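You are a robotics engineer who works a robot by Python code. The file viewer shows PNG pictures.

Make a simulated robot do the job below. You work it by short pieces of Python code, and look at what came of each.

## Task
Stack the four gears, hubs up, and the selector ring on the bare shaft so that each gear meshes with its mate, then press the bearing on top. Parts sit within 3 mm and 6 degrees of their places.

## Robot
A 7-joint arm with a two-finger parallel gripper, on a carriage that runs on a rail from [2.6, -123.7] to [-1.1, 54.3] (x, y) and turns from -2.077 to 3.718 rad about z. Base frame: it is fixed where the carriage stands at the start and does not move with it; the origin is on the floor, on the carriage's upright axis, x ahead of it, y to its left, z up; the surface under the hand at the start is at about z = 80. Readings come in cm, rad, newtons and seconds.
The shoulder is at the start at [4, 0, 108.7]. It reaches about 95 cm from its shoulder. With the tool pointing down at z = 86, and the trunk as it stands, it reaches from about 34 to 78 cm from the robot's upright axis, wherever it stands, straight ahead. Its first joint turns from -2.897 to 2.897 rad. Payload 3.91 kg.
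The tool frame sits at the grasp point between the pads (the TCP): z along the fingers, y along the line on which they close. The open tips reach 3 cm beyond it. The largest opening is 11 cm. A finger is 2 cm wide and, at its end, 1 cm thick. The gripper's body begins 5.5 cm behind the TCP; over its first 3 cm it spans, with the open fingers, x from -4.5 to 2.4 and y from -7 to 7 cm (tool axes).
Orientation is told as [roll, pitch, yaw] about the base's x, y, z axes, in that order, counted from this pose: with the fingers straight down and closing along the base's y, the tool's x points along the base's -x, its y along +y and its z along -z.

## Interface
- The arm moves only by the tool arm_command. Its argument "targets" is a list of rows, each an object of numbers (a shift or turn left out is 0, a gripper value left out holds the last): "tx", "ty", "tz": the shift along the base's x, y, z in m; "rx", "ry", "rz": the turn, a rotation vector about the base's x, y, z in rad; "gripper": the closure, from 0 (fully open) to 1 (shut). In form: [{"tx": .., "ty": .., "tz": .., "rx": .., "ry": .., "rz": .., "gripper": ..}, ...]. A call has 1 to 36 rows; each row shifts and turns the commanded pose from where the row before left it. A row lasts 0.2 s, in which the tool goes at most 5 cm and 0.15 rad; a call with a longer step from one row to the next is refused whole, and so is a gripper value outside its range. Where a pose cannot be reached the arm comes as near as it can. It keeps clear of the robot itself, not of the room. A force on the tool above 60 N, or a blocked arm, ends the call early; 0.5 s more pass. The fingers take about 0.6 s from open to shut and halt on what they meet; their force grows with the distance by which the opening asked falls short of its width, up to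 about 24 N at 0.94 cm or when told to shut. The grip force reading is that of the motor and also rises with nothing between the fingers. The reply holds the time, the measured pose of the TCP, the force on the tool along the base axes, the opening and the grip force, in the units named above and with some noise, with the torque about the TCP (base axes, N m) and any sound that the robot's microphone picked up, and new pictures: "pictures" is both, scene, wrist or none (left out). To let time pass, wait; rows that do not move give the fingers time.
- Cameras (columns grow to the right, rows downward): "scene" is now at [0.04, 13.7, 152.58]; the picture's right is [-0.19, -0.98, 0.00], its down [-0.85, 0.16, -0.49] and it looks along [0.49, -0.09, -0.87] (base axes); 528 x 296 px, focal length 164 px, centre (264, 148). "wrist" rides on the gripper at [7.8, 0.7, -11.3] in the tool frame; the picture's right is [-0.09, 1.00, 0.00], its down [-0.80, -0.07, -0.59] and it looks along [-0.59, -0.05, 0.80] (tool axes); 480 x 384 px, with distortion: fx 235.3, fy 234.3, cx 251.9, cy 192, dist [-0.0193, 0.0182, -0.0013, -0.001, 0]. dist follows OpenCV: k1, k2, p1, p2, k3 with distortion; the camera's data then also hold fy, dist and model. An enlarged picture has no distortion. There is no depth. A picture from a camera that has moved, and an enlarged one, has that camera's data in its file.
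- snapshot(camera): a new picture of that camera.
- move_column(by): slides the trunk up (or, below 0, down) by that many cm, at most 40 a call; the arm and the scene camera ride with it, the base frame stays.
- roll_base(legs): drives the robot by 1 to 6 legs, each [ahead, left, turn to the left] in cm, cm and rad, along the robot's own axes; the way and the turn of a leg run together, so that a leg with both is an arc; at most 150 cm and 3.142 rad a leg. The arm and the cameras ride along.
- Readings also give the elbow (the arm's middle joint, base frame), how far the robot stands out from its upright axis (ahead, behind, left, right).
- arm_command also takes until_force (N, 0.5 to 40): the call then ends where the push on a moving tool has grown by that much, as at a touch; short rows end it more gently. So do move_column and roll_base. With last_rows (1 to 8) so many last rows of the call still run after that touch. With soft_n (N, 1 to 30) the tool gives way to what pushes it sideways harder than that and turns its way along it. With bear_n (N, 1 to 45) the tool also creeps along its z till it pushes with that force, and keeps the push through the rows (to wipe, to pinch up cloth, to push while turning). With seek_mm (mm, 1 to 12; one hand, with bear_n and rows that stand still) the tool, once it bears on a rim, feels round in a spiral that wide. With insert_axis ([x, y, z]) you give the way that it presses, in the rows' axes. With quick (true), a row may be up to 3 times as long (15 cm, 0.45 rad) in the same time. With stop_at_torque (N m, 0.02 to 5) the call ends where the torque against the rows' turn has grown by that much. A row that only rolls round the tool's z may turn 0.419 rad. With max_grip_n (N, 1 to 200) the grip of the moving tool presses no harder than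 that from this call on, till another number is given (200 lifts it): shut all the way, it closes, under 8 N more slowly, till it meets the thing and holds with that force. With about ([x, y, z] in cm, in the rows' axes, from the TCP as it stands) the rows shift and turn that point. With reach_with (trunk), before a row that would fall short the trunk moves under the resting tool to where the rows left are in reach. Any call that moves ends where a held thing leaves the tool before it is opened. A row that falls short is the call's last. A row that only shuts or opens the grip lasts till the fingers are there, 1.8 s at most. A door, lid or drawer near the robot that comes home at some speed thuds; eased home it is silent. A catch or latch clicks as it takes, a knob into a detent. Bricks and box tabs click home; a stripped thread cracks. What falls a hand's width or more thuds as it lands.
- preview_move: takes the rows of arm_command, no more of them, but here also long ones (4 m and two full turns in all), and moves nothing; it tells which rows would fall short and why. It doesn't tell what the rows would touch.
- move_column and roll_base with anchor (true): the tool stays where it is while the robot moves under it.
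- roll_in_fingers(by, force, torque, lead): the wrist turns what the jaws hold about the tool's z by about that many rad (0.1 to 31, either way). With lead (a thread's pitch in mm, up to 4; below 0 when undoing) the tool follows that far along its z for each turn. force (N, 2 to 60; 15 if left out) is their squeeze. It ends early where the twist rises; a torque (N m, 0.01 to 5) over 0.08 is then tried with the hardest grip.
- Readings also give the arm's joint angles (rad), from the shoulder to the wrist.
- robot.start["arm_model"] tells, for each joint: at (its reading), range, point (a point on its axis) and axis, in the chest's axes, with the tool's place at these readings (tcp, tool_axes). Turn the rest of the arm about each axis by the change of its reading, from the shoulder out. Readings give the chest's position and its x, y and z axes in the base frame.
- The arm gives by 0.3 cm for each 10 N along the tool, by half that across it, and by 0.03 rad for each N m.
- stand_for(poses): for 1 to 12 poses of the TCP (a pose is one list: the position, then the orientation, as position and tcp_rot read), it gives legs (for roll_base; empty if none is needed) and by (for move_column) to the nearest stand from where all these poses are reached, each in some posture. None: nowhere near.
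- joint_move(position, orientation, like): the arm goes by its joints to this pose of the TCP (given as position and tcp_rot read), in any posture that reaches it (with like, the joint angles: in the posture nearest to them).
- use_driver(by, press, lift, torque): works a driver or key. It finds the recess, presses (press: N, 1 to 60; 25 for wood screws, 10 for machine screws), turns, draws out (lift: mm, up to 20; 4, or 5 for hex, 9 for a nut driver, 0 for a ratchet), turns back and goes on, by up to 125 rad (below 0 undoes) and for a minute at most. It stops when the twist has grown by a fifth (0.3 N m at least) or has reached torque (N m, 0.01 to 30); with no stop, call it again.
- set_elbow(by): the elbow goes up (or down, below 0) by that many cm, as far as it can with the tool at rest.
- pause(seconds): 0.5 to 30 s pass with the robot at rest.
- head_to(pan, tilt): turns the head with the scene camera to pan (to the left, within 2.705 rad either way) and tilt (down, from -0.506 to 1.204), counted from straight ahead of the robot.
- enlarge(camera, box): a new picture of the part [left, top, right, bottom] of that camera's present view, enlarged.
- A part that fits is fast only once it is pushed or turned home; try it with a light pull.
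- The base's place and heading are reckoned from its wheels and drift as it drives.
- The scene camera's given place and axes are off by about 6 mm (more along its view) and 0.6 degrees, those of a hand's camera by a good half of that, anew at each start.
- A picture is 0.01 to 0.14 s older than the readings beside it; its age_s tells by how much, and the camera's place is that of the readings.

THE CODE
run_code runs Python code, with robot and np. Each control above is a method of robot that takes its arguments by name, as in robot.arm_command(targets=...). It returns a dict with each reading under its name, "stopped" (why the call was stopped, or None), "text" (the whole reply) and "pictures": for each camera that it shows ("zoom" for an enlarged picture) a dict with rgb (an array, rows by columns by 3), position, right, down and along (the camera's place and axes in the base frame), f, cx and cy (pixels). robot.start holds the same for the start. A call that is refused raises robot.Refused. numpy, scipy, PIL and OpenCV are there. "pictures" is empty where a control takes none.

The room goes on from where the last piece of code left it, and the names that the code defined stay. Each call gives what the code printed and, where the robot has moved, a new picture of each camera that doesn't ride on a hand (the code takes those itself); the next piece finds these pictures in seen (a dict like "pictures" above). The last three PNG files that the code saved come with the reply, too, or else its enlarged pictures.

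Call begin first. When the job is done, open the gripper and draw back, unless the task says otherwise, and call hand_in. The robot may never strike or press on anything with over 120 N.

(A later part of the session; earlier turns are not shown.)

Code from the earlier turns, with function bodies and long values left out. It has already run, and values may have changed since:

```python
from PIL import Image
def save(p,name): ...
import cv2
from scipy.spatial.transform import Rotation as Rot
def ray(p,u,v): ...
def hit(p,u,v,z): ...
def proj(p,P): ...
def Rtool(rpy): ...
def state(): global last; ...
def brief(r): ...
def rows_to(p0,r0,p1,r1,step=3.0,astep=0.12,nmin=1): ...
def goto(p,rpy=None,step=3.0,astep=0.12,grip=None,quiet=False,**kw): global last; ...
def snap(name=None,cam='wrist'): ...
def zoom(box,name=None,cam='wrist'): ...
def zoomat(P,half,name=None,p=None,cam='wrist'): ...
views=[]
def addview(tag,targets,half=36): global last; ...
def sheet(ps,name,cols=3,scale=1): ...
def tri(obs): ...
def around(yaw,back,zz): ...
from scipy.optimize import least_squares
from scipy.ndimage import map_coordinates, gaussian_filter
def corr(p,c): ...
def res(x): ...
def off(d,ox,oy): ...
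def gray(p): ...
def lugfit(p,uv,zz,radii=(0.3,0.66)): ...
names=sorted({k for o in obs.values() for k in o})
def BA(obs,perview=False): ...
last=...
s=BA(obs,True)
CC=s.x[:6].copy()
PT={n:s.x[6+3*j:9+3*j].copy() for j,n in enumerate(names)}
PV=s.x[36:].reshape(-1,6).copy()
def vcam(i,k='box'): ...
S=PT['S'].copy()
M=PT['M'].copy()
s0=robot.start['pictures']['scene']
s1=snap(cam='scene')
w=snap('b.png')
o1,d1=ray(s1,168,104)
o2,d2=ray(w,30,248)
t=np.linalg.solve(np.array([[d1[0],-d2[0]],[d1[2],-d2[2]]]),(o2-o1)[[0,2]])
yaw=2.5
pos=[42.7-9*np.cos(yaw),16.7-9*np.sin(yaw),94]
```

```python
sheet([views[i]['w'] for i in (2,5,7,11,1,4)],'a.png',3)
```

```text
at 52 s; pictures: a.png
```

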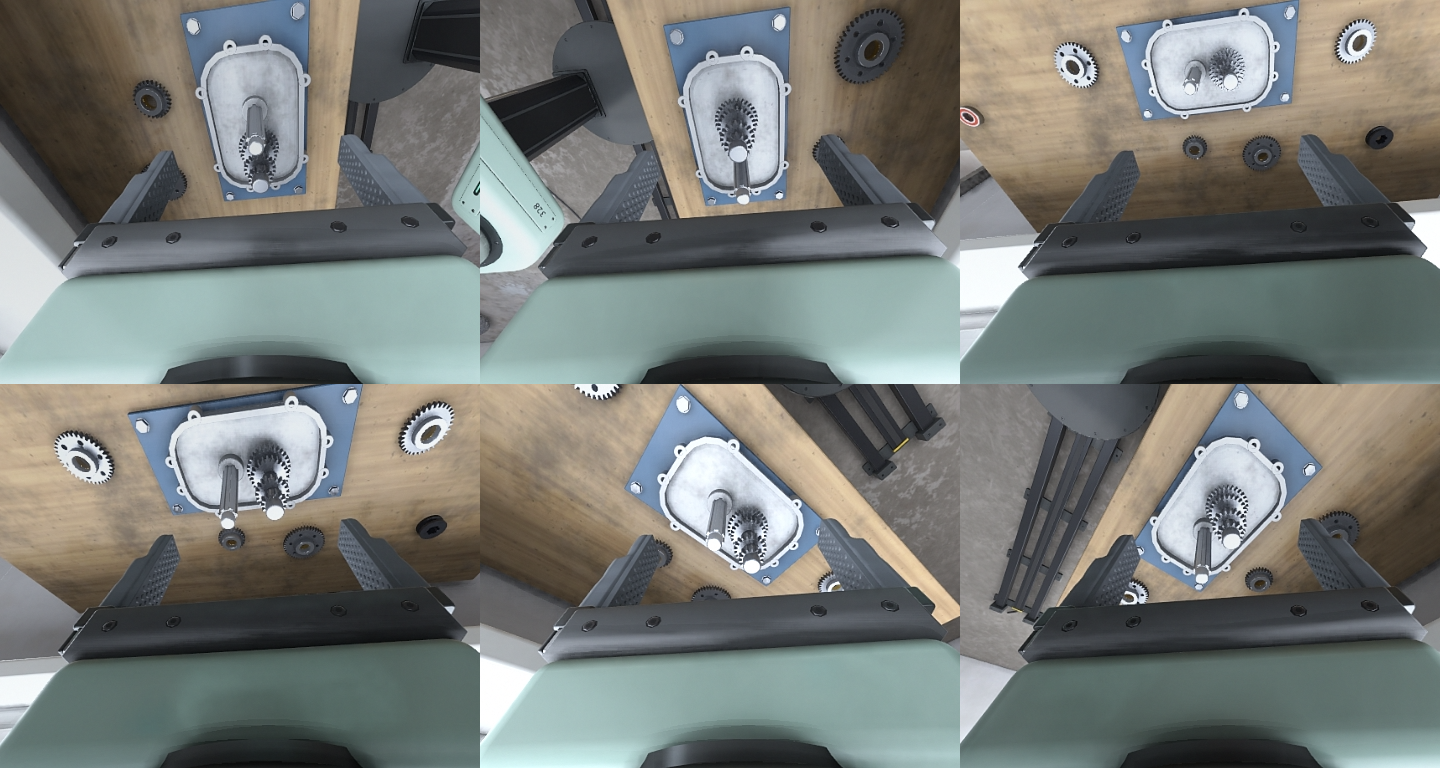

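```python
L=[(views[7]['w'],30,238),(views[7]['w'],470,209),(views[11]['w'],25,292),(views[2]['w'],25,215),(w,30,248),(w,470,209),(s1,240,94),(s1,168,104)]
A=[];b=[]
for p,u,v in L:
    o,d=ray(p,u,v); n=np.array([-d[2],d[0]]); n/=np.linalg.norm(n); A.append(n); b.append(n@o[[0,2]])
    print(o.round(1),d.round(3),'x at z=100,90,85:',[round(hit(p,u,v,zz)[0],1) for zz in (100,90,85)])
X=np.linalg.lstsq(np.array(A),np.array(b),rcond=None)[0]; print(X,np.array(A)@X-b)
```

```text
[ 36.3  18.  123.4] [ 0.477 -0.726 -0.496] x at z=100,90,85: [np.float64(58.8), np.float64(68.4), np.float64(73.2)]
[ 36.3  18.  123.4] [ 0.535  0.634 -0.558] x at z=100,90,85: [np.float64(58.7), np.float64(68.3), np.float64(73.1)]
[ 27.6  18.  112.9] [ 0.661 -0.717 -0.221] x at z=100,90,85: [np.float64(66.3), np.float64(96.2), np.float64(111.2)]
[ 41.9   4.4 113.4] [ 0.733  0.421 -0.535] x at z=100,90,85: [np.float64(60.3), np.float64(74.0), np.float64(80.8)]
[ 38.4  17.7 119.3] [ 0.5   -0.721 -0.48 ] x at z=100,90,85: [np.float64(58.5), np.float64(69.0), np.float64(74.2)]
[ 38.4  17.7 119.3] [ 0.532  0.638 -0.556] x at z=100,90,85: [np.float64(56.9), np.float64(66.4), np.float64(71.2)]
[ -0.2  26.6 152.6] [ 0.747 -0.003 -0.665] x at z=100,90,85: [np.float64(58.8), np.float64(70.0), np.float64(75.6)]
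[ -0.2  26.6 152.6] [ 0.693  0.368 -0.62 ] x at z=100,90,85: [np.float64(58.5), np.float64(69.7), np.float64(75.3)]
[ 54.22255007 104.09263524] [-0.46919899 -0.42849708  0.07681905 -0.28058903 -0.02660316  0.92282066
  0.03365418  0.17672989]
at 52 s; pictures: none, as the robot has not moved
```

```python
goto([46,12,116],[0,0,2.5])
goto([44,5,116],[0,0,0])
out=[]
for pos,rpy in [([47,-5,122],[0,-0.45,0]),([44,-10,103],[0,-0.55,0])]:
    pv=robot.preview_move(targets=rows_to(last['position'],last['tcp_rot'],pos,rpy))['text']
    print(pv)
    if 'every row' not in pv: continue
    goto(pos,rpy,until_force=10) if pos[2]<110 else goto(pos,rpy)
    out.append(snap())
sheet(out,'a.png',2,1.5)
```

```text
t 53.1 pos [46.01, 12.17, 115.93] rot [0.001, 0.006, 2.499] F [0.1, 0.3, 0.0] T [0.0, 0.0, -0.02] open 11.0 gf 0.0 stop None
t 57.8 pos [43.83, 4.88, 115.97] rot [0.003, -0.007, -0.001] F [-0.9, 0.0, -0.2] T [0.0, -0.01, 0.02] open 11.0 gf 0.2 stop None
every row is in reach
t 59.2 pos [47.02, -5.03, 122.12] rot [0.0, -0.447, 0.004] F [-0.1, -0.2, 0.3] T [-0.01, 0.04, -0.01] open 11.0 gf 0.1 stop None
every row is in reach
t 67.6 pos [44.01, -9.99, 102.88] rot [-0.002, -0.551, -0.006] F [0.5, 0.2, 0.6] T [0.02, 0.01, 0.0] open 11.0 gf 0.1 stop None
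at 68 s; pictures: scene, a.png
```

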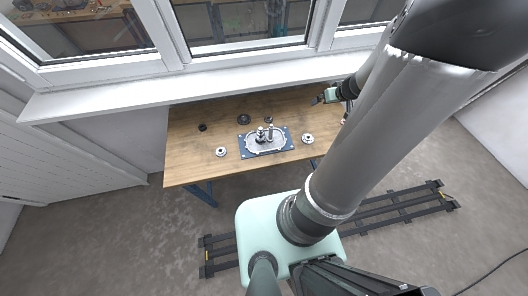

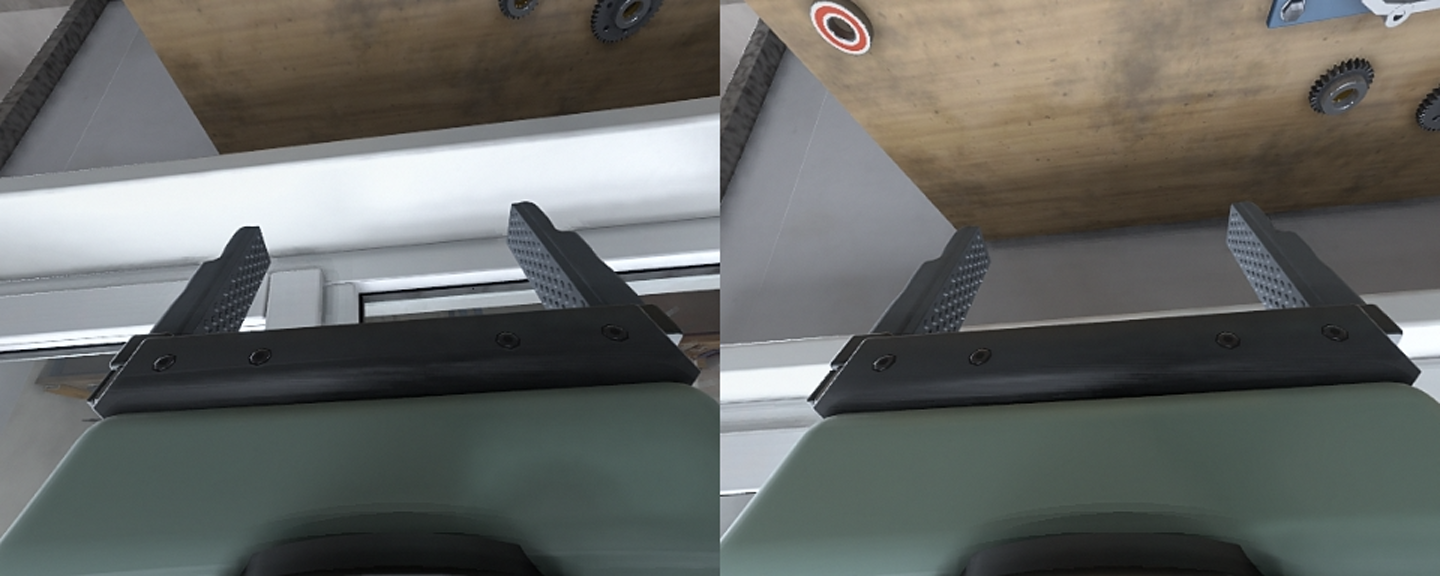

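```python
def edge(L):
    A=[];b=[]
    for p,u,v in L:
        o,d=ray(p,u,v); n=np.array([-d[2],d[0]]); n/=np.linalg.norm(n); A.append(n); b.append(n@o[[0,2]])
    X=np.linalg.lstsq(np.array(A),np.array(b),rcond=None)[0]; print(X.round(1),(np.array(A)@X-b).round(2))
edge([(out[0],220/1.5,154/1.5),(out[0],700/1.5,98/1.5),(out[1],40/1.5,342/1.5),(out[1],700/1.5,290/1.5)])
edge([(out[0],220/1.5,171/1.5),(out[0],700/1.5,116/1.5),(out[1],40/1.5,365/1.5),(out[1],700/1.5,311/1.5)])
print(hit(out[1],350/1.5,236/1.5,80))
```

```text
[ 58.2 100. ] [-0.55  0.52 -0.28  0.32]
[ 58.7 101.7] [-0.59  0.54 -0.44  0.49]
[ 78.92749106 -15.96063114  80.        ]
at 68 s; pictures: none, as the robot has not moved
```

```python
cmd=dict(p=np.array(last['position'],float),r=np.array(last['tcp_rot'],float))
log=[]
CAMT=np.array([7.8,0.7,-11.3])
def go(p=None,rpy=None,step=3.0,astep=0.12,grip=None,quiet=False,nmin=1,hold=0,**kw):
    global last
    p=cmd['p'] if p is None else np.array(p,float); rpy=cmd['r'] if rpy is None else np.array(rpy,float)
    rows=rows_to(cmd['p'],cmd['r'],p,rpy,step,astep,nmin)+[dict(tx=0.0) for _ in range(hold)]
    if grip is not None: rows[0]['gripper']=grip
    for i in range(0,len(rows),36):
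        last=robot.arm_command(targets=rows[i:i+36],**kw)
        if last['stopped']: break
    if last['stopped']:
        cmd['p']=np.array(last['position'],float); cmd['r']=np.array(last['tcp_rot'],float)
    else:
        cmd['p']=p.copy(); cmd['r']=rpy.copy()
    e=np.array(last['position'])-cmd['p']; er=(Rot.from_euler('xyz',last['tcp_rot'])*Rot.from_euler('xyz',cmd['r']).inv()).as_rotvec()
    log.append(np.r_[e,er])
    if not quiet: brief(last); print('    err',e.round(2),er.round(3))
    return last
PARTS={}
def look(name,P,half=32):
    w=snap(); zz=zoomat(P,half,None,w)
    PARTS.setdefault(name,[]).append(zz); return zz
go([44,-12,103],[0,0,0])
go([45,-27,92],[0,0,0]); a1=look('bear',[47.4,-27.2,81])
go([48,-24,89],[0,0.45,0]); a2=look('bear',[47.4,-27.2,81])
go([42,-5,91],[0,0.5,0]); a3=look('gD',[41.1,-4.4,81],48)
go([38,-5,90],[0,-0.1,0]); a4=look('gD',[41.1,-4.4,81],48)
sheet([a1,a2,a3,a4],'a.png',2)
```

```text
t 69.6 pos [43.94, -11.84, 103.06] rot [0.003, -0.002, 0.0] F [0.3, -0.3, -0.2] T [0.01, 0.0, 0.03] open 11.0 gf 0.0 stop None
    err [-0.06  0.16  0.06] [ 0.003 -0.002  0.   ]
t 71.5 pos [44.81, -26.8, 92.12] rot [0.005, -0.002, 0.0] F [-0.1, -1.2, -0.2] T [0.02, 0.02, -0.01] open 11.0 gf 0.1 stop None
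    err [-0.19  0.2   0.12] [ 0.005 -0.002  0.   ]
t 72.9 pos [47.73, -24.03, 89.39] rot [0.002, 0.445, -0.003] F [0.2, 0.6, 0.3] T [0.0, 0.01, 0.0] open 11.0 gf 0.1 stop stopped in row 4: the arm was blocked (hand on something outside); the commanded pose is now the measured one
    err [0. 0. 0.] [0. 0. 0.]
t 74.8 pos [42.03, -4.95, 90.84] rot [-0.001, 0.496, 0.002] F [-0.4, 0.3, -0.5] T [-0.03, -0.02, 0.01] open 11.0 gf 0.0 stop None
    err [ 0.03  0.05 -0.16] [-0.001 -0.004  0.002]
t 76.5 pos [38.11, -5.02, 89.94] rot [0.0, -0.103, 0.004] F [0.5, -0.6, -0.4] T [0.02, 0.03, -0.02] open 11.0 gf 0.1 stop None
    err [ 0.11 -0.02 -0.06] [ 0.    -0.003  0.004]
at 76 s; pictures: scene, a.png
```

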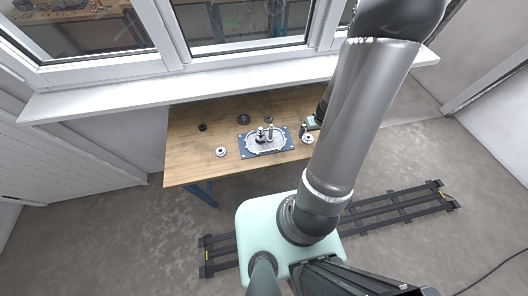

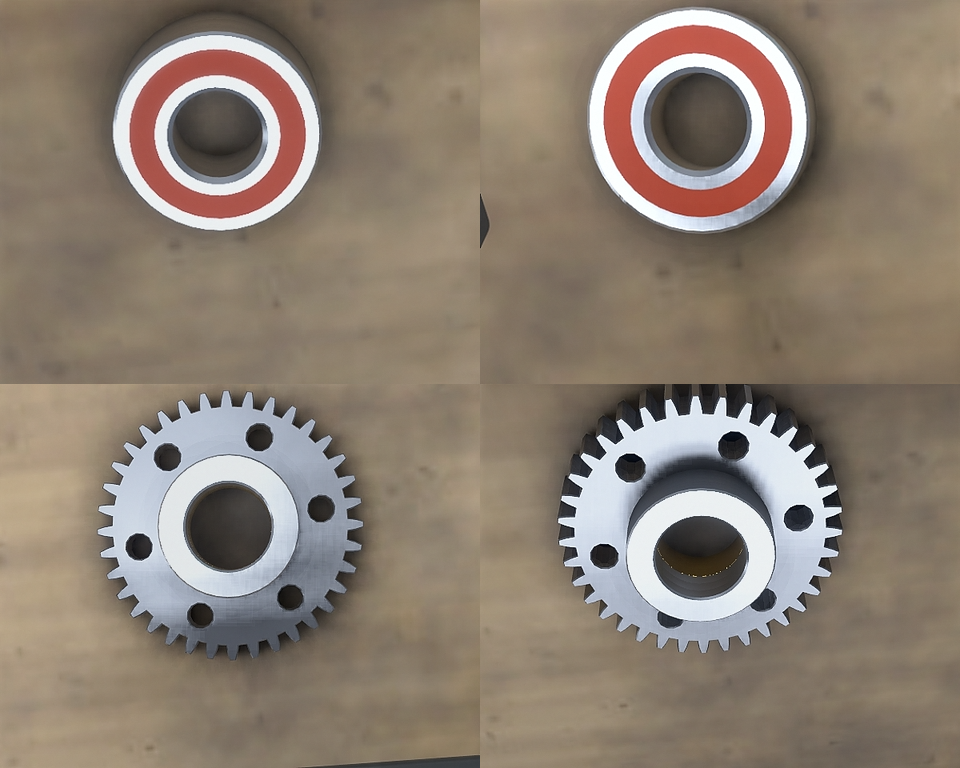

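```python
def handpts():
    P=[]
    for zb in np.arange(-5.5,-12,-1.0):
        for x in np.linspace(-4.7,2.6,4):
            for y in (-7.2,0,7.2): P.append([x,y,zb])
    for zb in np.arange(-9,-28,-1.0):
        for a in np.linspace(0,2*np.pi,16,endpoint=False): P.append([5.4*np.cos(a),5.4*np.sin(a),zb])
    for d in np.array(np.meshgrid([-2.5,2.5],[-2.5,2.5],[-2.5,2.5])).T.reshape(-1,3): P.append(CAMT+d)
    for y in (-6.7,6.7):
        for zb in np.arange(3,-6,-1.): P+= [[1,y,zb],[-1,y,zb]]
    return np.array(P)
HP=handpts()
def sillclear(p,rpy):
    Q=np.array(p)+HP@Rtool(rpy).T
    xs=58.2-0.02*Q[:,1]
    dx=xs-Q[:,0]; dz=np.maximum(99.6-Q[:,2],Q[:,2]-102.6)
    d=np.where((dx>0)|(dz>0),np.hypot(np.maximum(dx,0),np.maximum(dz,0)),np.maximum(dx,dz))
    return float(min(d.min(),(68-Q[Q[:,2]>100][:,0]).min() if (Q[:,2]>100).any() else 99))
print('at bump',sillclear([47.73,-24.03,89.39],[0,0.445,0]))
_go=go
def go(p=None,rpy=None,margin=1.0,**kw):
    p1=cmd['p'] if p is None else np.array(p,float); r1=cmd['r'] if rpy is None else np.array(rpy,float)
    Ra=Rot.from_euler('xyz',cmd['r']); rv=(Rot.from_euler('xyz',r1)*Ra.inv()).as_rotvec()
    c=min(sillclear(cmd['p']+(p1-cmd['p'])*t,(Rot.from_rotvec(rv*t)*Ra).as_euler('xyz')) for t in np.linspace(0.04,1,25))
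    assert c>margin,'sill clearance %.1f'%c
    return _go(p1,r1,**kw)
q=[corr(a,CC) for a in (a1,a2,a3,a4)]
print('bearing top',tri([(q[0],216,132),(q[1],219,120)]))
print('gD hub top',tri([(q[2],228,526-384),(q[3],702-480,555-384)]))
for a,b in [((259,437),(734,445)),((167,457),(630,468)),((321,508),(798,517)),((139,546),(604,556))]:
    print('gD face',tri([(q[2],a[0],a[1]-384),(q[3],b[0]-480,b[1]-384)]))
for th in (0.4,0.5,0.6,0.7): print(th,[round(sillclear([x,y,83],[0,-th,0]),1) for x,y in ((57,13),(60,27),(58.5,49))])
```

```text
at bump -0.8108236779536426
bearing top (array([ 46.51494569, -27.81591996,  81.02687038]), [0.04352099810168361, 0.04352099810168067])
gD hub top (array([40.17697302, -5.06275071, 81.99788939]), [0.08364666009356261, 0.08364666009356203])
gD face (array([38.08777792, -4.17477838, 81.13143189]), [0.09583151279098118, 0.09583151279098037])
gD face (array([38.36693166, -6.45348672, 81.18333535]), [0.10068174868530964, 0.10068174868530864])
gD face (array([39.91243079, -2.81006279, 81.14422693]), [0.11367390262448859, 0.1136739026244891])
gD face (array([40.45210907, -7.34046282, 81.18453046]), [0.10209859204030074, 0.10209859204030346])
0.4 [1.9, -0.7, -0.0]
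0.5 [3.4, 0.6, 1.4]
0.6 [4.8, 2.0, 2.9]
0.7 [6.0, 3.5, 4.3]
at 76 s; pictures: none, as the robot has not moved
```

```python
go([42,-5,101],[0,0,0],quiet=True)
go([44,10,101],[0,0,0],quiet=True); c1=look('gC',[56.2,12.6,81],32)
go([50,13,100],[0,-0.1,0],quiet=True); c2=look('gC',[56.2,12.6,81],32)
go([50,26,100],[0,-0.1,0],quiet=True); b1=look('gB',[59.1,26.1,81],40)
go([45,31,100],[0,0,0],quiet=True); b2=look('gB',[59.1,26.1,81],40)
sheet([c1,c2,b1,b2],'a.png',2)
go([42,40,100],[0,0,0],quiet=True)
go([42,40,91],[0,0.4,0],quiet=True); d1=look('gA',[40.7,39.8,81],44)
go([38,40,90],[0,-0.1,0],quiet=True); d2=look('gA',[40.7,39.8,81],44)
go([49,47,90],[0,-0.2,0]); e1=look('ring',[57.6,48.6,81],32)
go([52,48,90],[0,-0.2,-0.0]); e2=look('ring',[57.6,48.6,81],32)
sheet([d1,d2,e1,e2],'b.png',2)
```

```text
t 88.4 pos [49.12, 47.05, 89.84] rot [-0.001, -0.205, 0.0] F [-0.2, 1.2, 0.6] T [-0.02, -0.01, -0.01] open 11.0 gf 0.0 stop None
    err [ 0.12  0.05 -0.16] [-0.001 -0.005 -0.   ]
t 89.1 pos [52.17, 48.13, 89.93] rot [-0.001, -0.205, -0.002] F [-0.9, 0.7, 0.3] T [-0.01, -0.03, 0.0] open 11.0 gf 0.1 stop None
    err [ 0.17  0.13 -0.07] [-0.001 -0.005 -0.002]
at 89 s; pictures: scene, a.png, b.png
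```

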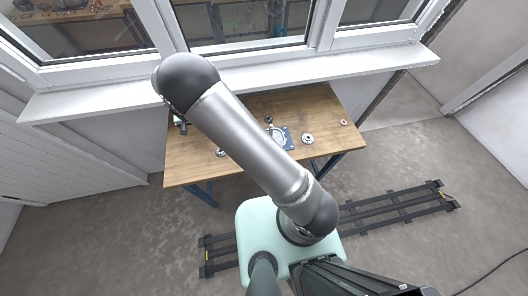

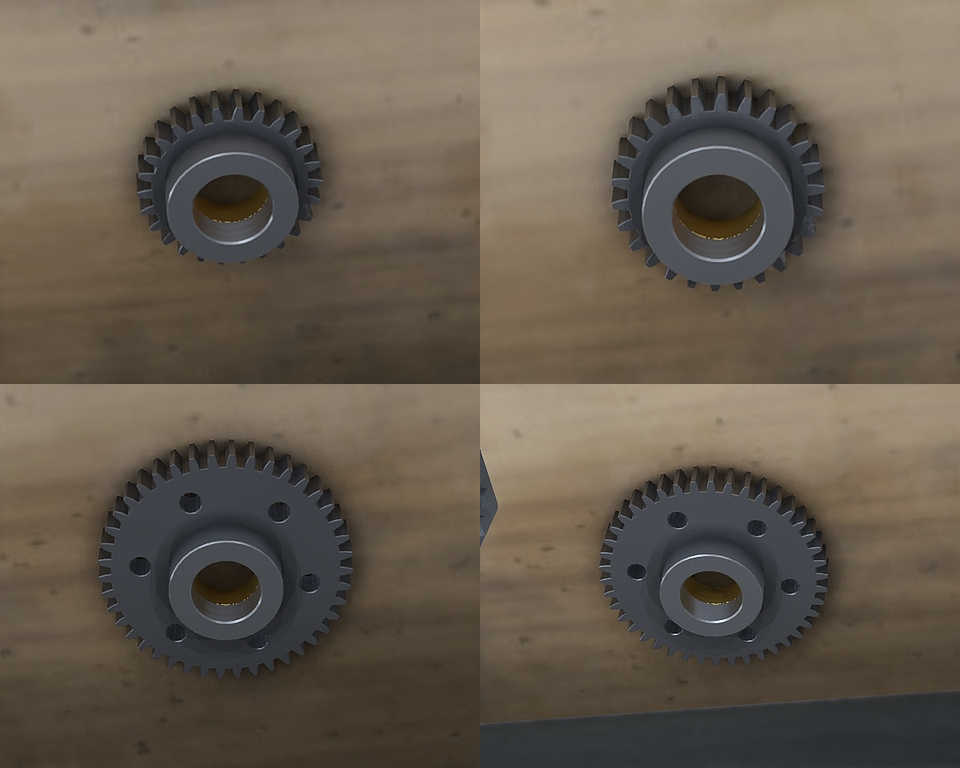

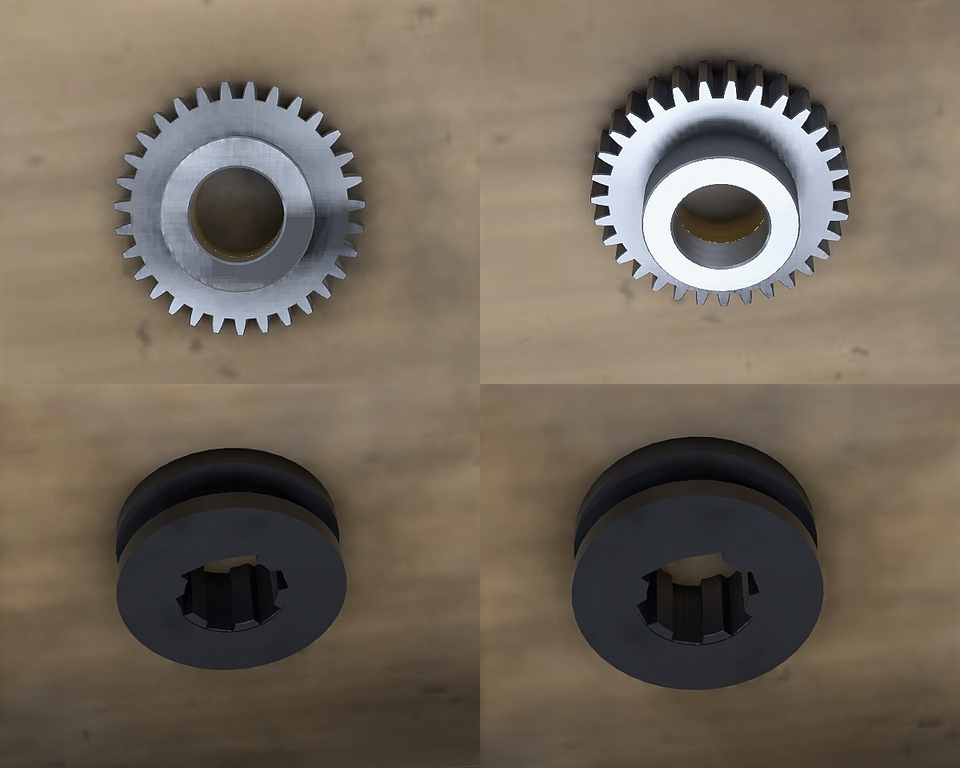

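```python
def ortho(p,c,half,n=400):
    # image: up=+x, left=+y
    t=np.linspace(half,-half,n); X,Y=np.meshgrid(t,t,indexing='ij')
    P=np.stack([c[0]+X.ravel(),c[1]+Y.ravel(),np.full(n*n,c[2])],1)
    q=proj(p,P).reshape(n,n,2).astype(np.float32)
    return cv2.remap(np.asarray(p['rgb']).astype(np.uint8),q[...,0],q[...,1],cv2.INTER_CUBIC)
def polar(p,c,rs,n=720,g=None):
    g=gray(p) if g is None else g
    th=np.arange(n)*2*np.pi/n
    P=np.array([[c[0]+r*np.cos(th),c[1]+r*np.sin(th),np.full(n,c[2])] for r in rs]).transpose(0,2,1).reshape(-1,3)
    q=proj(p,P); return map_coordinates(g,[q[:,1],q[:,0]],order=1,mode='nearest').reshape(len(rs),n)
def circfit(p,c,r,sign=0,win=0.15,arc=None,n=90,fixr=False,it=3):
    g=gaussian_filter(gray(p),0.7); c=np.array(c,float); th=np.arange(n)*2*np.pi/n
    for k in range(it):
        rs=np.arange(r-win,r+win,0.005); I=polar(p,c,rs,n,g); D=np.gradient(I,axis=0)
        D=np.abs(D) if sign==0 else sign*D
        j=D.argmax(0); rr=rs[j]; wgt=D.max(0)
        ok=np.ones(n,bool) if arc is None else (np.cos(th-arc[0])>np.cos(arc[1]))
        pts=np.stack([c[0]+rr*np.cos(th),c[1]+rr*np.sin(th)],1)[ok]
        f=lambda x: np.hypot(*(pts-x[:2]).T)-(r if fixr else x[2])
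        so=least_squares(f,[c[0],c[1],r],loss='cauchy',f_scale=0.012)
        c[:2]=so.x[:2]; r=r if fixr else so.x[2]; win=max(win*0.6,0.05)
    return c,r,float(np.median(np.abs(so.fun)))
def teeth(p,c,r,nmin=10,nmax=60):
    I=polar(p,c,[r-0.04,r,r+0.04]).mean(0); F=np.fft.rfft(I-I.mean())
    k=nmin+np.abs(F[nmin:nmax]).argmax(); return k,np.angle(F[k]),np.abs(F[k])/360
qs={k:[corr(a,CC) for a in v] for k,v in PARTS.items()}
print('gC',tri([(qs['gC'][0],233,208),(qs['gC'][1],238,217)]))
print('gB',tri([(qs['gB'][0],226,591-384),(qs['gB'][1],232,596-384)]))
print('gA',tri([(qs['gA'][0],238,214),(qs['gA'][1],241,226)]))
print('ring',tri([(qs['ring'][0],232,589-384),(qs['ring'][1],218,596-384)]))
ims=[]
for k,i,uv,zt_ in [('gC',1,(238,217),82.05),('gA',0,(238,214),82.05),('gD',0,(228,142),82.05),('gB',0,(226,207),82.05),('ring',1,(218,212),81.65),('bear',1,(219,120),81.05)]:
    p=qs[k][i]; c=hit(p,*uv,zt_)
    print(k,c.round(2))
    im=ortho(p,[c[0],c[1],81.1 if k[0]=='g' else zt_],4,400)
    if k=='ring': im=np.clip(im*2.5,0,255).astype(np.uint8)
    ims.append(im)
    if k[0]=='g':
        print('  hub',circfit(p,c,1.6),'bore',circfit(p,c,1.0))
        for r in np.arange(1.9,3.8,0.1):
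            kk,ph,am=teeth(p,[c[0],c[1],81.1],r,20)
            if am>7: print('  r %.2f n %d amp %.0f'%(r,kk,am),end=';')
        print()
sheet(ims,'a.png',3)
```

```text
gC (array([57.02569188, 12.03331927, 81.01185893]), [0.03442510844131146, 0.034425108441308874])
gB (array([59.45404547, 25.34559116, 81.75660295]), [0.0580089782843098, 0.05800897828429693])
gA (array([41.34802751, 39.3435766 , 81.82852315]), [0.012723223755183984, 0.012723223755185155])
ring (array([57.75588584, 47.87493075, 81.62977499]), [0.11879677582476303, 0.11879677582474132])
gC [56.46 12.11 82.05]
  hub (array([56.46788013, 12.10068526, 82.05      ]), np.float64(1.691285163094154), 0.0038610913182820505) bore (array([56.46405122, 12.10085295, 82.05      ]), np.float64(1.0270231334031854), 0.0028799507814256664)
  r 2.10 n 26 amp 9;  r 2.20 n 27 amp 12;  r 2.30 n 27 amp 14;  r 2.40 n 27 amp 12;  r 2.50 n 27 amp 7;
gA [41.33 39.34 82.05]
  hub (array([41.37352048, 39.31042079, 82.05      ]), np.float64(1.6633267080934404), 0.006346295830061299) bore (array([41.32599525, 39.29028007, 82.05      ]), np.float64(1.0471618459869503), 0.006261227730661401)
  r 2.50 n 31 amp 48;  r 2.60 n 31 amp 60;  r 2.70 n 31 amp 48;  r 2.80 n 31 amp 26;
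gD [40.18 -4.98 82.05]
  hub (array([40.18829036, -4.98067277, 82.05      ]), np.float64(1.6503609064388174), 0.0010433472481864436) bore (array([40.19003298, -4.9792031 , 82.05      ]), np.float64(1.0753087311184246), 0.004417871165300236)
  r 2.00 n 24 amp 14;  r 2.10 n 36 amp 12;  r 2.20 n 30 amp 15;  r 2.30 n 30 amp 15;  r 2.40 n 36 amp 13;  r 2.50 n 24 amp 12;  r 2.60 n 24 amp 12;  r 2.90 n 36 amp 32;  r 3.00 n 36 amp 65;  r 3.10 n 36 amp 53;  r 3.20 n 36 amp 35;  r 3.30 n 36 amp 8;
gB [59.22 25.33 82.05]
  hub (array([59.23032192, 25.31348771, 82.05      ]), np.float64(1.6931946173213799), 0.0045944146030679756) bore (array([59.22911497, 25.31378217, 82.05      ]), np.float64(1.0303747385432993), 0.003852203821745892)
  r 3.50 n 42 amp 12;  r 3.60 n 42 amp 16;  r 3.70 n 42 amp 15;
ring [57.81 47.77 81.65]
bear [ 46.5  -27.77  81.05]
at 89 s; pictures: a.png
```

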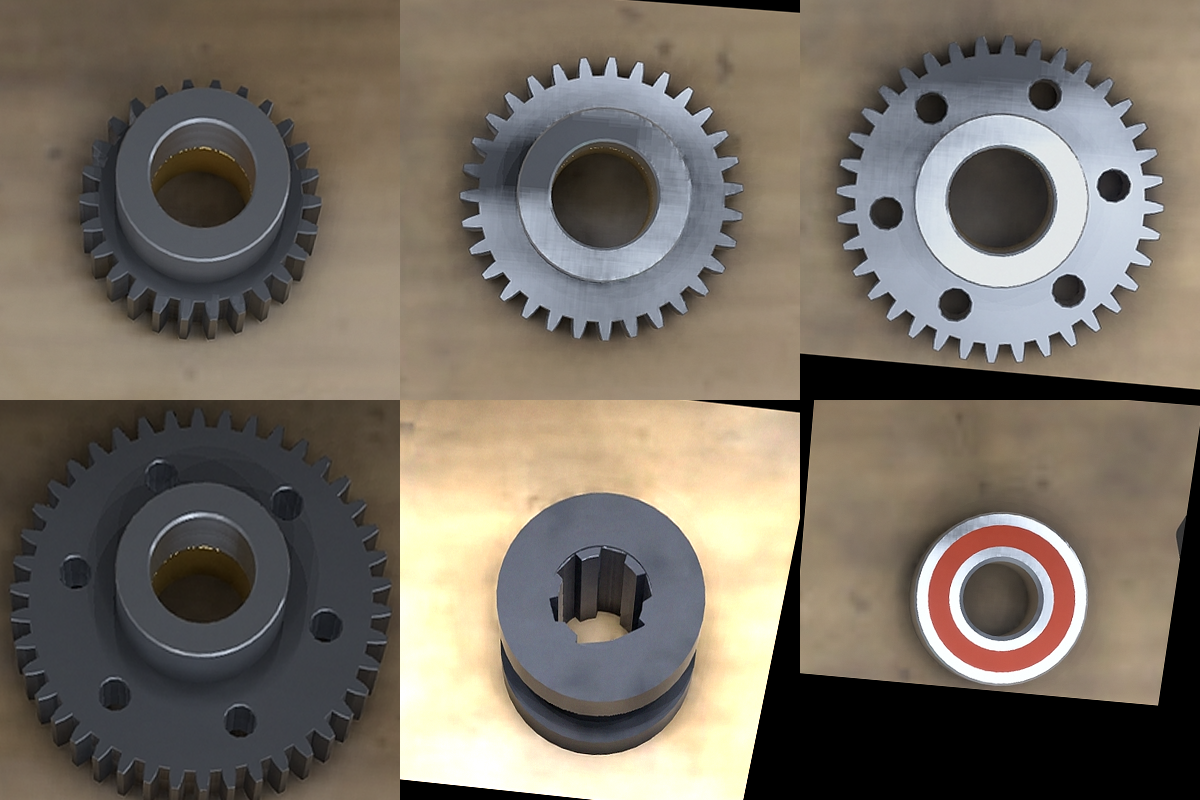

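```python
p=vcam(8); print(p['position'],vcam(7)['position'])
ims=[]
for zz in (84,86,89.5,91.5):
    ims.append(ortho(p,[M[0],M[1],zz],3.2,480))
sheet(ims,'a.png',2)
def overlay(p,circles,scale=2,crop=None):
    im=cv2.resize(np.asarray(p['rgb']).astype(np.uint8),None,fx=scale,fy=scale,interpolation=cv2.INTER_CUBIC)
    th=np.linspace(0,2*np.pi,120)
    for c,r,col in circles:
        q=(proj(p,np.stack([c[0]+r*np.cos(th),c[1]+r*np.sin(th),np.full(120,c[2])],1))+0.5)*scale-0.5
        cv2.polylines(im,[np.round(q*16).astype(np.int32)],False,col,1,cv2.LINE_AA,4)
    return im
red=(255,0,0);grn=(0,255,0);yel=(255,255,0)
cs=[([M[0],M[1],z_],r_,red) for z_,r_ in ((84,2.8),(86,2.36),(89.5,1.93),(91.5,1.4))]+[([S[0],S[1],83],1.6,grn),([S[0],S[1],92.6],1.0,grn),([S[0],S[1],93.9],0.65,grn)]
sheet([overlay(vcam(0),cs),overlay(vcam(4),cs)],'b.png',2)
```

```text
[ 44.97930512  17.47689692 115.64201759] [ 36.62655419  17.5917973  123.53723107]
at 89 s; pictures: a.png, b.png
```

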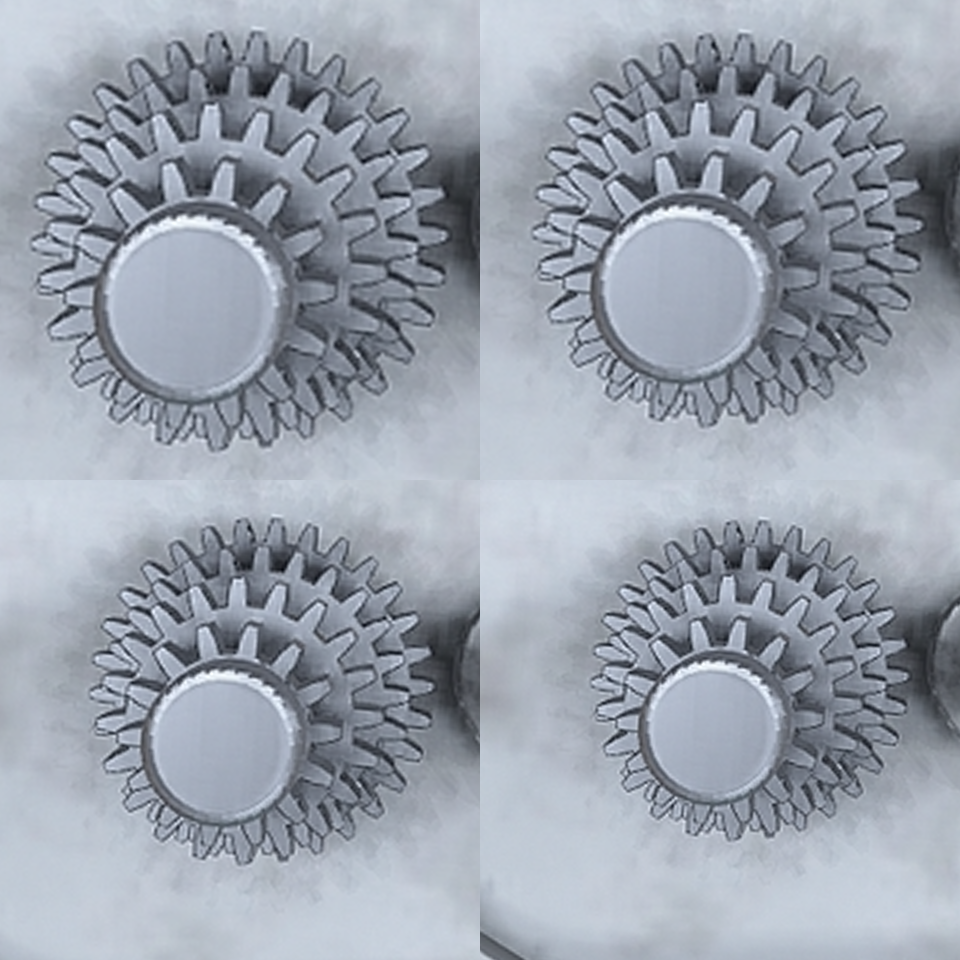

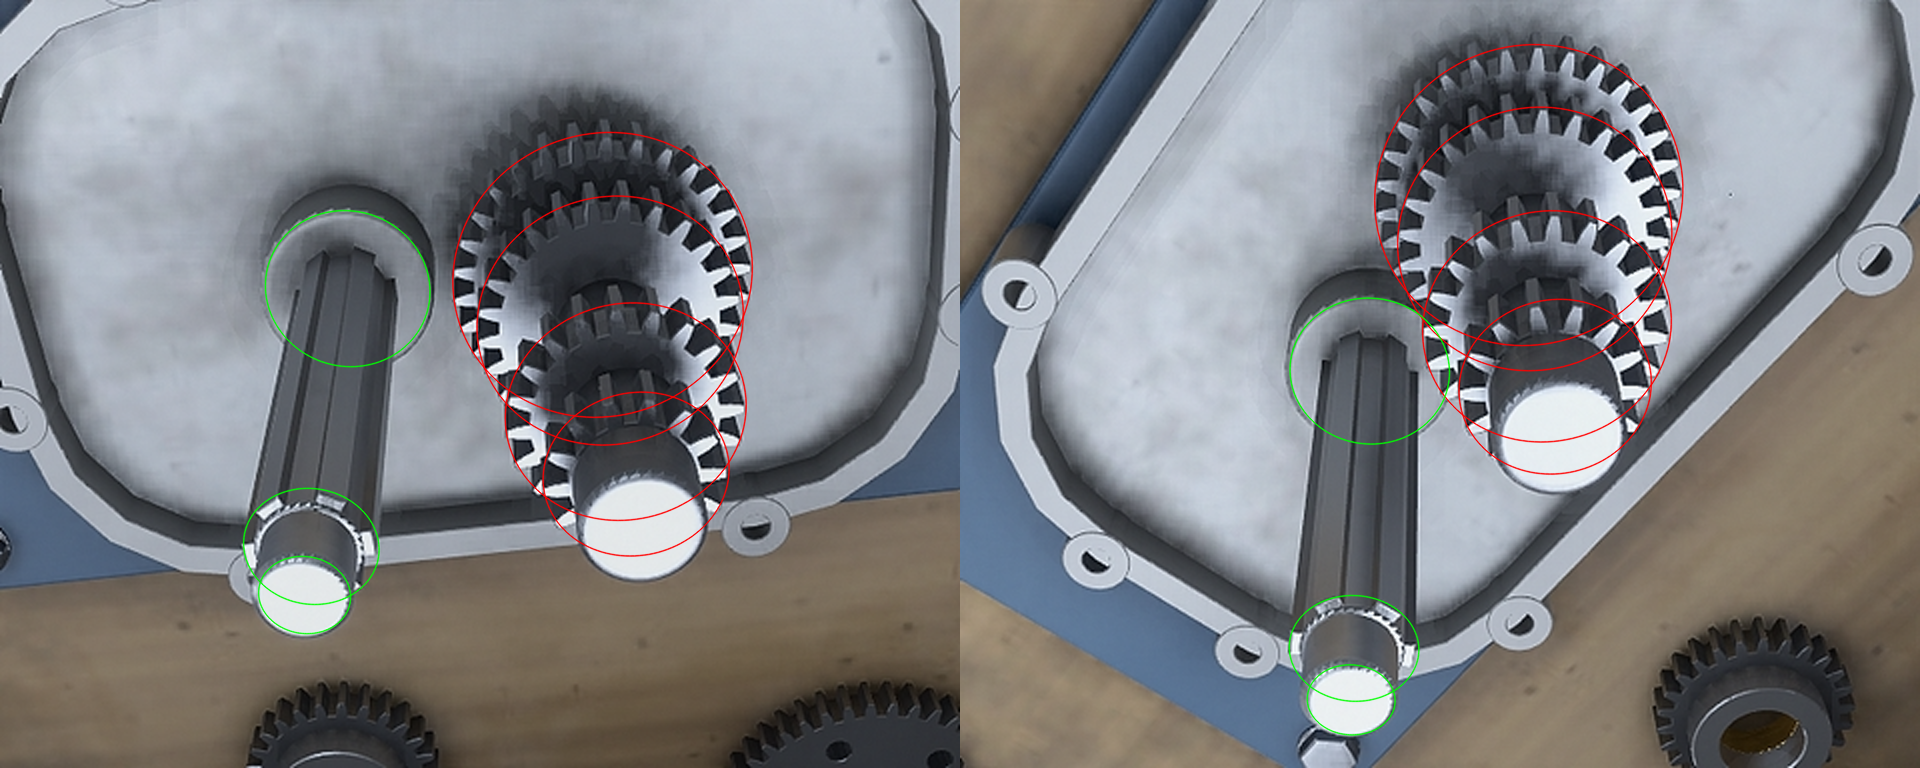

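```python
MATES=[(30,84.0,2.62),(25,86.0,2.19),(20,89.6,1.75),(14,91.6,1.25)]
for n,zz,r in MATES:
    o=[]
    for i in (0,1,2,4,5,7,8,11):
        p=vcam(i); k,ph,am=teeth(p,[M[0],M[1],zz],r); o.append((int(k),round(float(np.degrees(-ph)/k),1),int(am)))
    print(n,o)
p=qs['gC'][1]
for zz in (81.0,81.1):
    print([ (int(teeth(p,[56.465,12.10,zz],r,20)[0]),int(teeth(p,[56.465,12.10,zz],r,20)[2])) for r in (2.15,2.2,2.25,2.3)])
LOC=dict(gC=np.array([56.465,12.10]),gA=np.array([41.35,39.3]),gD=np.array([40.19,-4.98]),gB=np.array([59.23,25.31]),ring=np.array([57.8,47.8]),bear=np.array([46.5,-27.78]))
RAD=dict(gC=2.45,gA=2.9,gD=3.35,gB=3.85,ring=2.1,bear=1.75)
def boxpts(x,y,z,d=0.7):
    g=[np.linspace(a,b,max(2,int((b-a)/d)+1)) for a,b in (x,y,z)]
    return np.array(np.meshgrid(*g)).reshape(3,-1).T
BODY=np.vstack([boxpts((-4.5,2.4),(-7,7),(-8.5,-5.5)),boxpts((-4.5,3.2),(-6.5,6.5),(-13,-8.5),1.0),
  np.array([[4.5*np.cos(a),4.5*np.sin(a),zb] for zb in np.arange(-12,-27,-1.) for a in np.linspace(0,6.28,24)])])
CAMB=np.vstack([boxpts((5.5,11.2),(-1.8,3.2),(-15,-9.3)),boxpts((3,8),(-1,2),(-16,-12))])
def envclear(p,rpy,opening=6,skip=()):
    R=Rtool(rpy); F=np.vstack([boxpts((-1,1),(opening/2,opening/2+1.0),(0,3),0.4),boxpts((-1,1),(opening/2,opening/2+1.6),(-5.5,0),0.5)]); F=np.vstack([F,F*[1,-1,1]])
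    out={}
    for nm,Pt in (('body',BODY),('cam',CAMB),('fing',F)):
        Q=np.array(p)+Pt@R.T
        def cyl(c,r,zt,zb=70):
            dr=np.hypot(Q[:,0]-c[0],Q[:,1]-c[1])-r; dz=np.maximum(Q[:,2]-zt,zb-Q[:,2])
            return np.where((dr>0)|(dz>0),np.hypot(np.maximum(dr,0),np.maximum(dz,0)),np.maximum(dr,dz)).min()
        d={'table':Q[:,2].min()-80,'shaft':min(cyl(S,1.0,92.6),cyl(S,0.75,93.92)),'mate':min(cyl(M,1,93.05),cyl(M,2.8,84),cyl(M,2.36,86),cyl(M,1.93,89.6),cyl(M,1.4,91.6))}
        e=np.stack([np.abs(Q[:,0]-42.75)-7.2,np.abs(Q[:,1]-16.7)-10.6,Q[:,2]-82.9],1); d['case']=(np.linalg.norm(np.maximum(e,0),axis=1)+np.minimum(e.max(1),0)).min()
        e=np.stack([np.abs(Q[:,0]-42.75)-8.3,np.abs(Q[:,1]-16.7)-14,Q[:,2]-81.5],1); d['plate']=(np.linalg.norm(np.maximum(e,0),axis=1)+np.minimum(e.max(1),0)).min()
        for k in LOC:
            if k not in skip: d[k]=cyl(LOC[k],RAD[k],82.05)
        k=min(d,key=d.get); out[nm]=(k,round(float(d[k]),1))
    out['sill']=round(sillclear(p,rpy),1)
    return out
def tcp_for(c,zc,pitch,yaw,offs=0.25):
    # lowest tip corner at height zc; the part's axis lies offs toward the tip's end edge
    R=Rtool([0,pitch,yaw]); sg=1 if pitch<0 else -1
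    corner=np.array([sg*1.0,0,3.0]); h=R@np.array([-sg,0,0.]); h[2]=0; h/=np.linalg.norm(h)
    return np.array([c[0],c[1],zc])-offs*h-R@corner
for k,opts in (('gC',[(-0.5,0.5),(-0.55,0.6),(-0.55,0.7),(-0.6,0.7)]),('gB',[(-0.6,0),(-0.6,-0.3),(-0.65,-0.4),(-0.7,-0.5)]),('ring',[(-0.5,0),(-0.55,0),(-0.55,0.2)])):
    for pt,yw in opts:
        P=tcp_for(LOC[k],81.2,pt,yw); print(k,pt,yw,P.round(1),envclear(P,[0,pt,yw],6,(k,)))
for pt in (0.5,0.55,0.6):
    P=tcp_for(S,84.1,pt,-1.57); print('seat',pt,P.round(1),envclear(P,[0,pt,-1.57],4.5))
```

```text
30 [(30, -5.2, 34), (30, -5.0, 44), (29, -1.8, 30), (30, -4.8, 47), (29, 4.5, 38), (29, 0.9, 27), (29, -3.8, 8), (29, 0.9, 39)]
25 [(24, 5.4, 32), (25, -2.4, 41), (24, 1.2, 28), (25, -2.3, 42), (25, -2.5, 32), (25, -2.2, 30), (50, -2.3, 16), (24, 5.0, 44)]
20 [(19, -8.1, 45), (20, 1.4, 45), (20, 1.3, 30), (20, 1.9, 60), (19, -3.4, 37), (19, -8.7, 32), (40, 1.0, 23), (20, 1.3, 49)]
14 [(14, -11.1, 46), (14, -11.9, 51), (13, -6.3, 28), (14, -10.7, 51), (13, 8.5, 32), (13, 0.9, 33), (28, 1.1, 22), (14, -11.0, 50)]
[(26, 12), (26, 12), (26, 11), (27, 11)]
[(27, 11), (27, 12), (27, 13), (27, 14)]
gC -0.5 0.5 [55.8 11.7 84.3] {'body': ('shaft', 1.5), 'cam': ('case', 4.2), 'fing': ('table', 1.2), 'sill': 2.9}
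gC -0.55 0.6 [55.7 11.6 84.3] {'body': ('shaft', 2.0), 'cam': ('case', 3.5), 'fing': ('table', 1.2), 'sill': 3.1}
gC -0.55 0.7 [55.7 11.5 84.3] {'body': ('shaft', 2.8), 'cam': ('case', 3.7), 'fing': ('table', 1.2), 'sill': 3.1}
gC -0.6 0.7 [55.6 11.4 84.2] {'body': ('shaft', 2.7), 'cam': ('case', 3.1), 'fing': ('table', 1.2), 'sill': 3.2}
gB -0.6 0 [58.1 25.3 84.2] {'body': ('mate', 4.3), 'cam': ('mate', 2.0), 'fing': ('table', 1.2), 'sill': 2.9}
gB -0.6 -0.3 [58.2 25.6 84.2] {'body': ('mate', 4.0), 'cam': ('case', 2.8), 'fing': ('table', 1.2), 'sill': 2.7}
gB -0.65 -0.4 [58.1 25.8 84.2] {'body': ('case', 4.3), 'cam': ('case', 3.2), 'fing': ('table', 1.2), 'sill': 3.1}
gB -0.7 -0.5 [58.  26.  84.1] {'body': ('case', 3.9), 'cam': ('plate', 2.6), 'fing': ('table', 1.2), 'sill': 3.5}
ring -0.5 0 [57.  47.8 84.3] {'body': ('table', 8.0), 'cam': ('gA', 6.4), 'fing': ('table', 1.2), 'sill': 2.2}
ring -0.55 0 [56.8 47.8 84.3] {'body': ('table', 7.7), 'cam': ('gA', 5.8), 'fing': ('table', 1.2), 'sill': 3.0}
ring -0.55 0.2 [56.9 47.6 84.3] {'body': ('table', 7.7), 'cam': ('gA', 4.5), 'fing': ('table', 1.2), 'sill': 2.9}
seat 0.5 [42.8 13.5 87.2] {'body': ('shaft', 0.6), 'cam': ('shaft', 4.1), 'fing': ('case', 1.2), 'sill': 8.1}
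seat 0.55 [42.8 13.3 87.2] {'body': ('shaft', 1.0), 'cam': ('shaft', 4.1), 'fing': ('case', 1.2), 'sill': 8.1}
seat 0.6 [42.8 13.2 87.1] {'body': ('shaft', 1.3), 'cam': ('shaft', 4.2), 'fing': ('case', 1.2), 'sill': 8.2}
at 89 s; pictures: none, as the robot has not moved
```

```python
_go2=go
def go(p=None,rpy=None,skip=(),emargin=0.8,opening=None,**kw):
    p1=cmd['p'] if p is None else np.array(p,float); r1=cmd['r'] if rpy is None else np.array(rpy,float)
    Ra=Rot.from_euler('xyz',cmd['r']); rv=(Rot.from_euler('xyz',r1)*Ra.inv()).as_rotvec()
    n=int(max(2,np.linalg.norm(p1-cmd['p'])/1.5,np.linalg.norm(rv)/0.1))
    if emargin is not None:
        for t in np.linspace(1/n,1,n):
            e=envclear(cmd['p']+(p1-cmd['p'])*t,(Rot.from_rotvec(rv*t)*Ra).as_euler('xyz'),opening or last['opening'],skip)
            assert min(e[k][1] for k in ('body','cam','fing'))>=emargin,(t,e)
    return _go2(p1,r1,**kw)
def grip(g,**kw):
    global last
    last=robot.arm_command(targets=[dict(gripper=g)],**kw); brief(last); return last
go([45,44,100],[0,0,0],quiet=True)
go([45,-5,101],[0,0,0],quiet=True,grip=0.5)
RC=[0,-0.55,0.7]
PUT=np.array([46,-15.])
P=tcp_for(PUT,83,RC[1],RC[2])
go([P[0],P[1],93],RC,quiet=True)
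go(tcp_for(PUT,81,RC[1],RC[2]))
go(tcp_for(PUT,79.4,RC[1],RC[2]),emargin=None,step=0.1,until_force=3)
last=robot.pause(seconds=0.6); brief(last)
print('corner z',np.array(last['position'])+Rtool(last['tcp_rot'])@[1,0,3])
w=snap(); print('by cam',w['position']+Rtool(last['tcp_rot'])@(np.array([1,0,3])-CAMT))
z1=zoom([140,100,380,250],'a.png')
```

```text
t 97.5 pos [45.16, -15.57, 83.97] rot [0.0, -0.56, 0.7] F [-0.3, 0.0, -0.2] T [0.0, 0.03, 0.04] open 5.52 gf 0.1 stop None
    err [-0.1   0.05 -0.11] [ 0.006 -0.008  0.   ]
t 100.2 pos [45.34, -15.57, 83.06] rot [0.0, -0.56, 0.7] F [-0.5, -0.1, -1.1] T [0.02, -0.02, -0.03] open 5.52 gf 0.1 stop stopped in row 11: the force on the tool changed by as much as was asked; the commanded pose now lies on the row's line, as far along as the tool got
    err [0. 0. 0.] [0. 0. 0.]
t 100.8 pos [45.34, -15.57, 83.06] rot [0.0, -0.56, 0.7] F [0.8, 0.2, -0.8] T [-0.01, 0.0, -0.01] open 5.52 gf 0.1 stop None
corner z [ 45.91080439 -15.0892181   79.98704847]
by cam [ 46.01717693 -14.9803823   79.93631806]
at 101 s; pictures: scene, a.png
```

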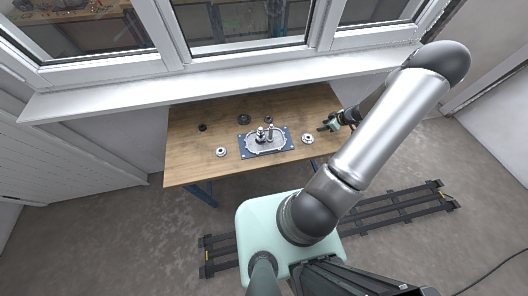

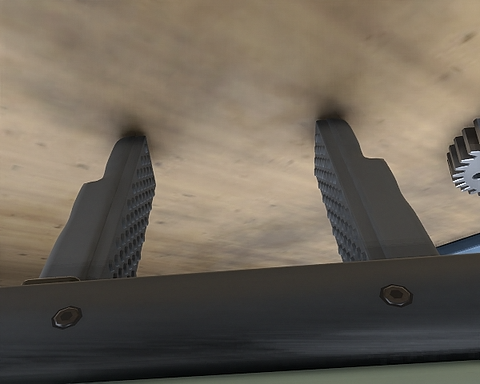

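```python
def down(dz,hold=3,**kw):
    return go(cmd['p']+[0,0,-dz],emargin=None,hold=hold,quiet=True,**kw)
for i in range(4):
    r=down(0.07); print(cmd['p'].round(2),r['position'],r['force'],r['stopped'])
    if r['force'][2]>6: break
go(cmd['p']+[0,0,3],emargin=None)
# fingers in the picture against the model
w=snap(); z1=zoom([140,100,380,250])
def toolcam(p):
    # camera of a picture expressed in the tool frame (fixed mount, corrected)
    q=dict(p); q['position']=CAMT.copy(); q['right'],q['down'],q['along']=CAXES.T.copy(); return corr(q,CC)
Ms=[];Ps=[]
for v in views:
    R=Rtool(v['rot']); Ms.append(R.T@np.stack([v['w'][k] for k in ('right','down','along')],1)); Ps.append(R.T@(v['w']['position']-v['pos']))
U,_,Vt=np.linalg.svd(np.mean(Ms,0)); CAXES=U@Vt; print(CAXES.round(4),np.mean(Ps,0).round(3),np.std(Ps,0).round(3))
q=toolcam(z1); print(q['position'])
o=last['opening']/2
im=cv2.resize(z1['rgb'].astype(np.uint8),None,fx=2,fy=2,interpolation=cv2.INTER_CUBIC)
for sg in (1,-1):
    pts=proj(q,np.array([[1,sg*o,-3],[1,sg*o,3],[-1,sg*o,3],[-1,sg*o,-3]]))
    cv2.polylines(im,[np.round(((pts+.5)*2-.5)*16).astype(np.int32)],False,(255,0,0),1,cv2.LINE_AA,4)
Image.fromarray(im).save('a.png')
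```

```text
[ 45.34 -15.57  82.99] [45.34, -15.58, 83.06] [-0.3, 0.9, 3.0] None
[ 45.34 -15.57  82.92] [45.34, -15.58, 83.06] [0.2, 0.4, 5.3] None
[ 45.34 -15.57  82.85] [45.34, -15.58, 83.06] [-0.2, 0.0, 5.9] None
[ 45.34 -15.57  82.78] [45.33, -15.58, 83.06] [-0.5, 0.7, 8.4] None
t 105.1 pos [45.44, -15.57, 85.8] rot [-0.001, -0.559, 0.7] F [-0.6, -0.2, -0.8] T [0.02, -0.03, 0.01] open 5.52 gf 0.0 stop None
    err [0.1  0.   0.02] [-0.001  0.    -0.001]
[[-8.770e-02 -8.008e-01 -5.924e-01]
 [ 9.961e-01 -7.060e-02 -5.210e-02]
 [-1.000e-04 -5.947e-01  8.039e-01]] [  7.779   0.798 -11.35 ] [0.102 0.123 0.079]
[  7.49440708   0.36415036 -11.43213457]
at 105 s; pictures: scene, a.png
```

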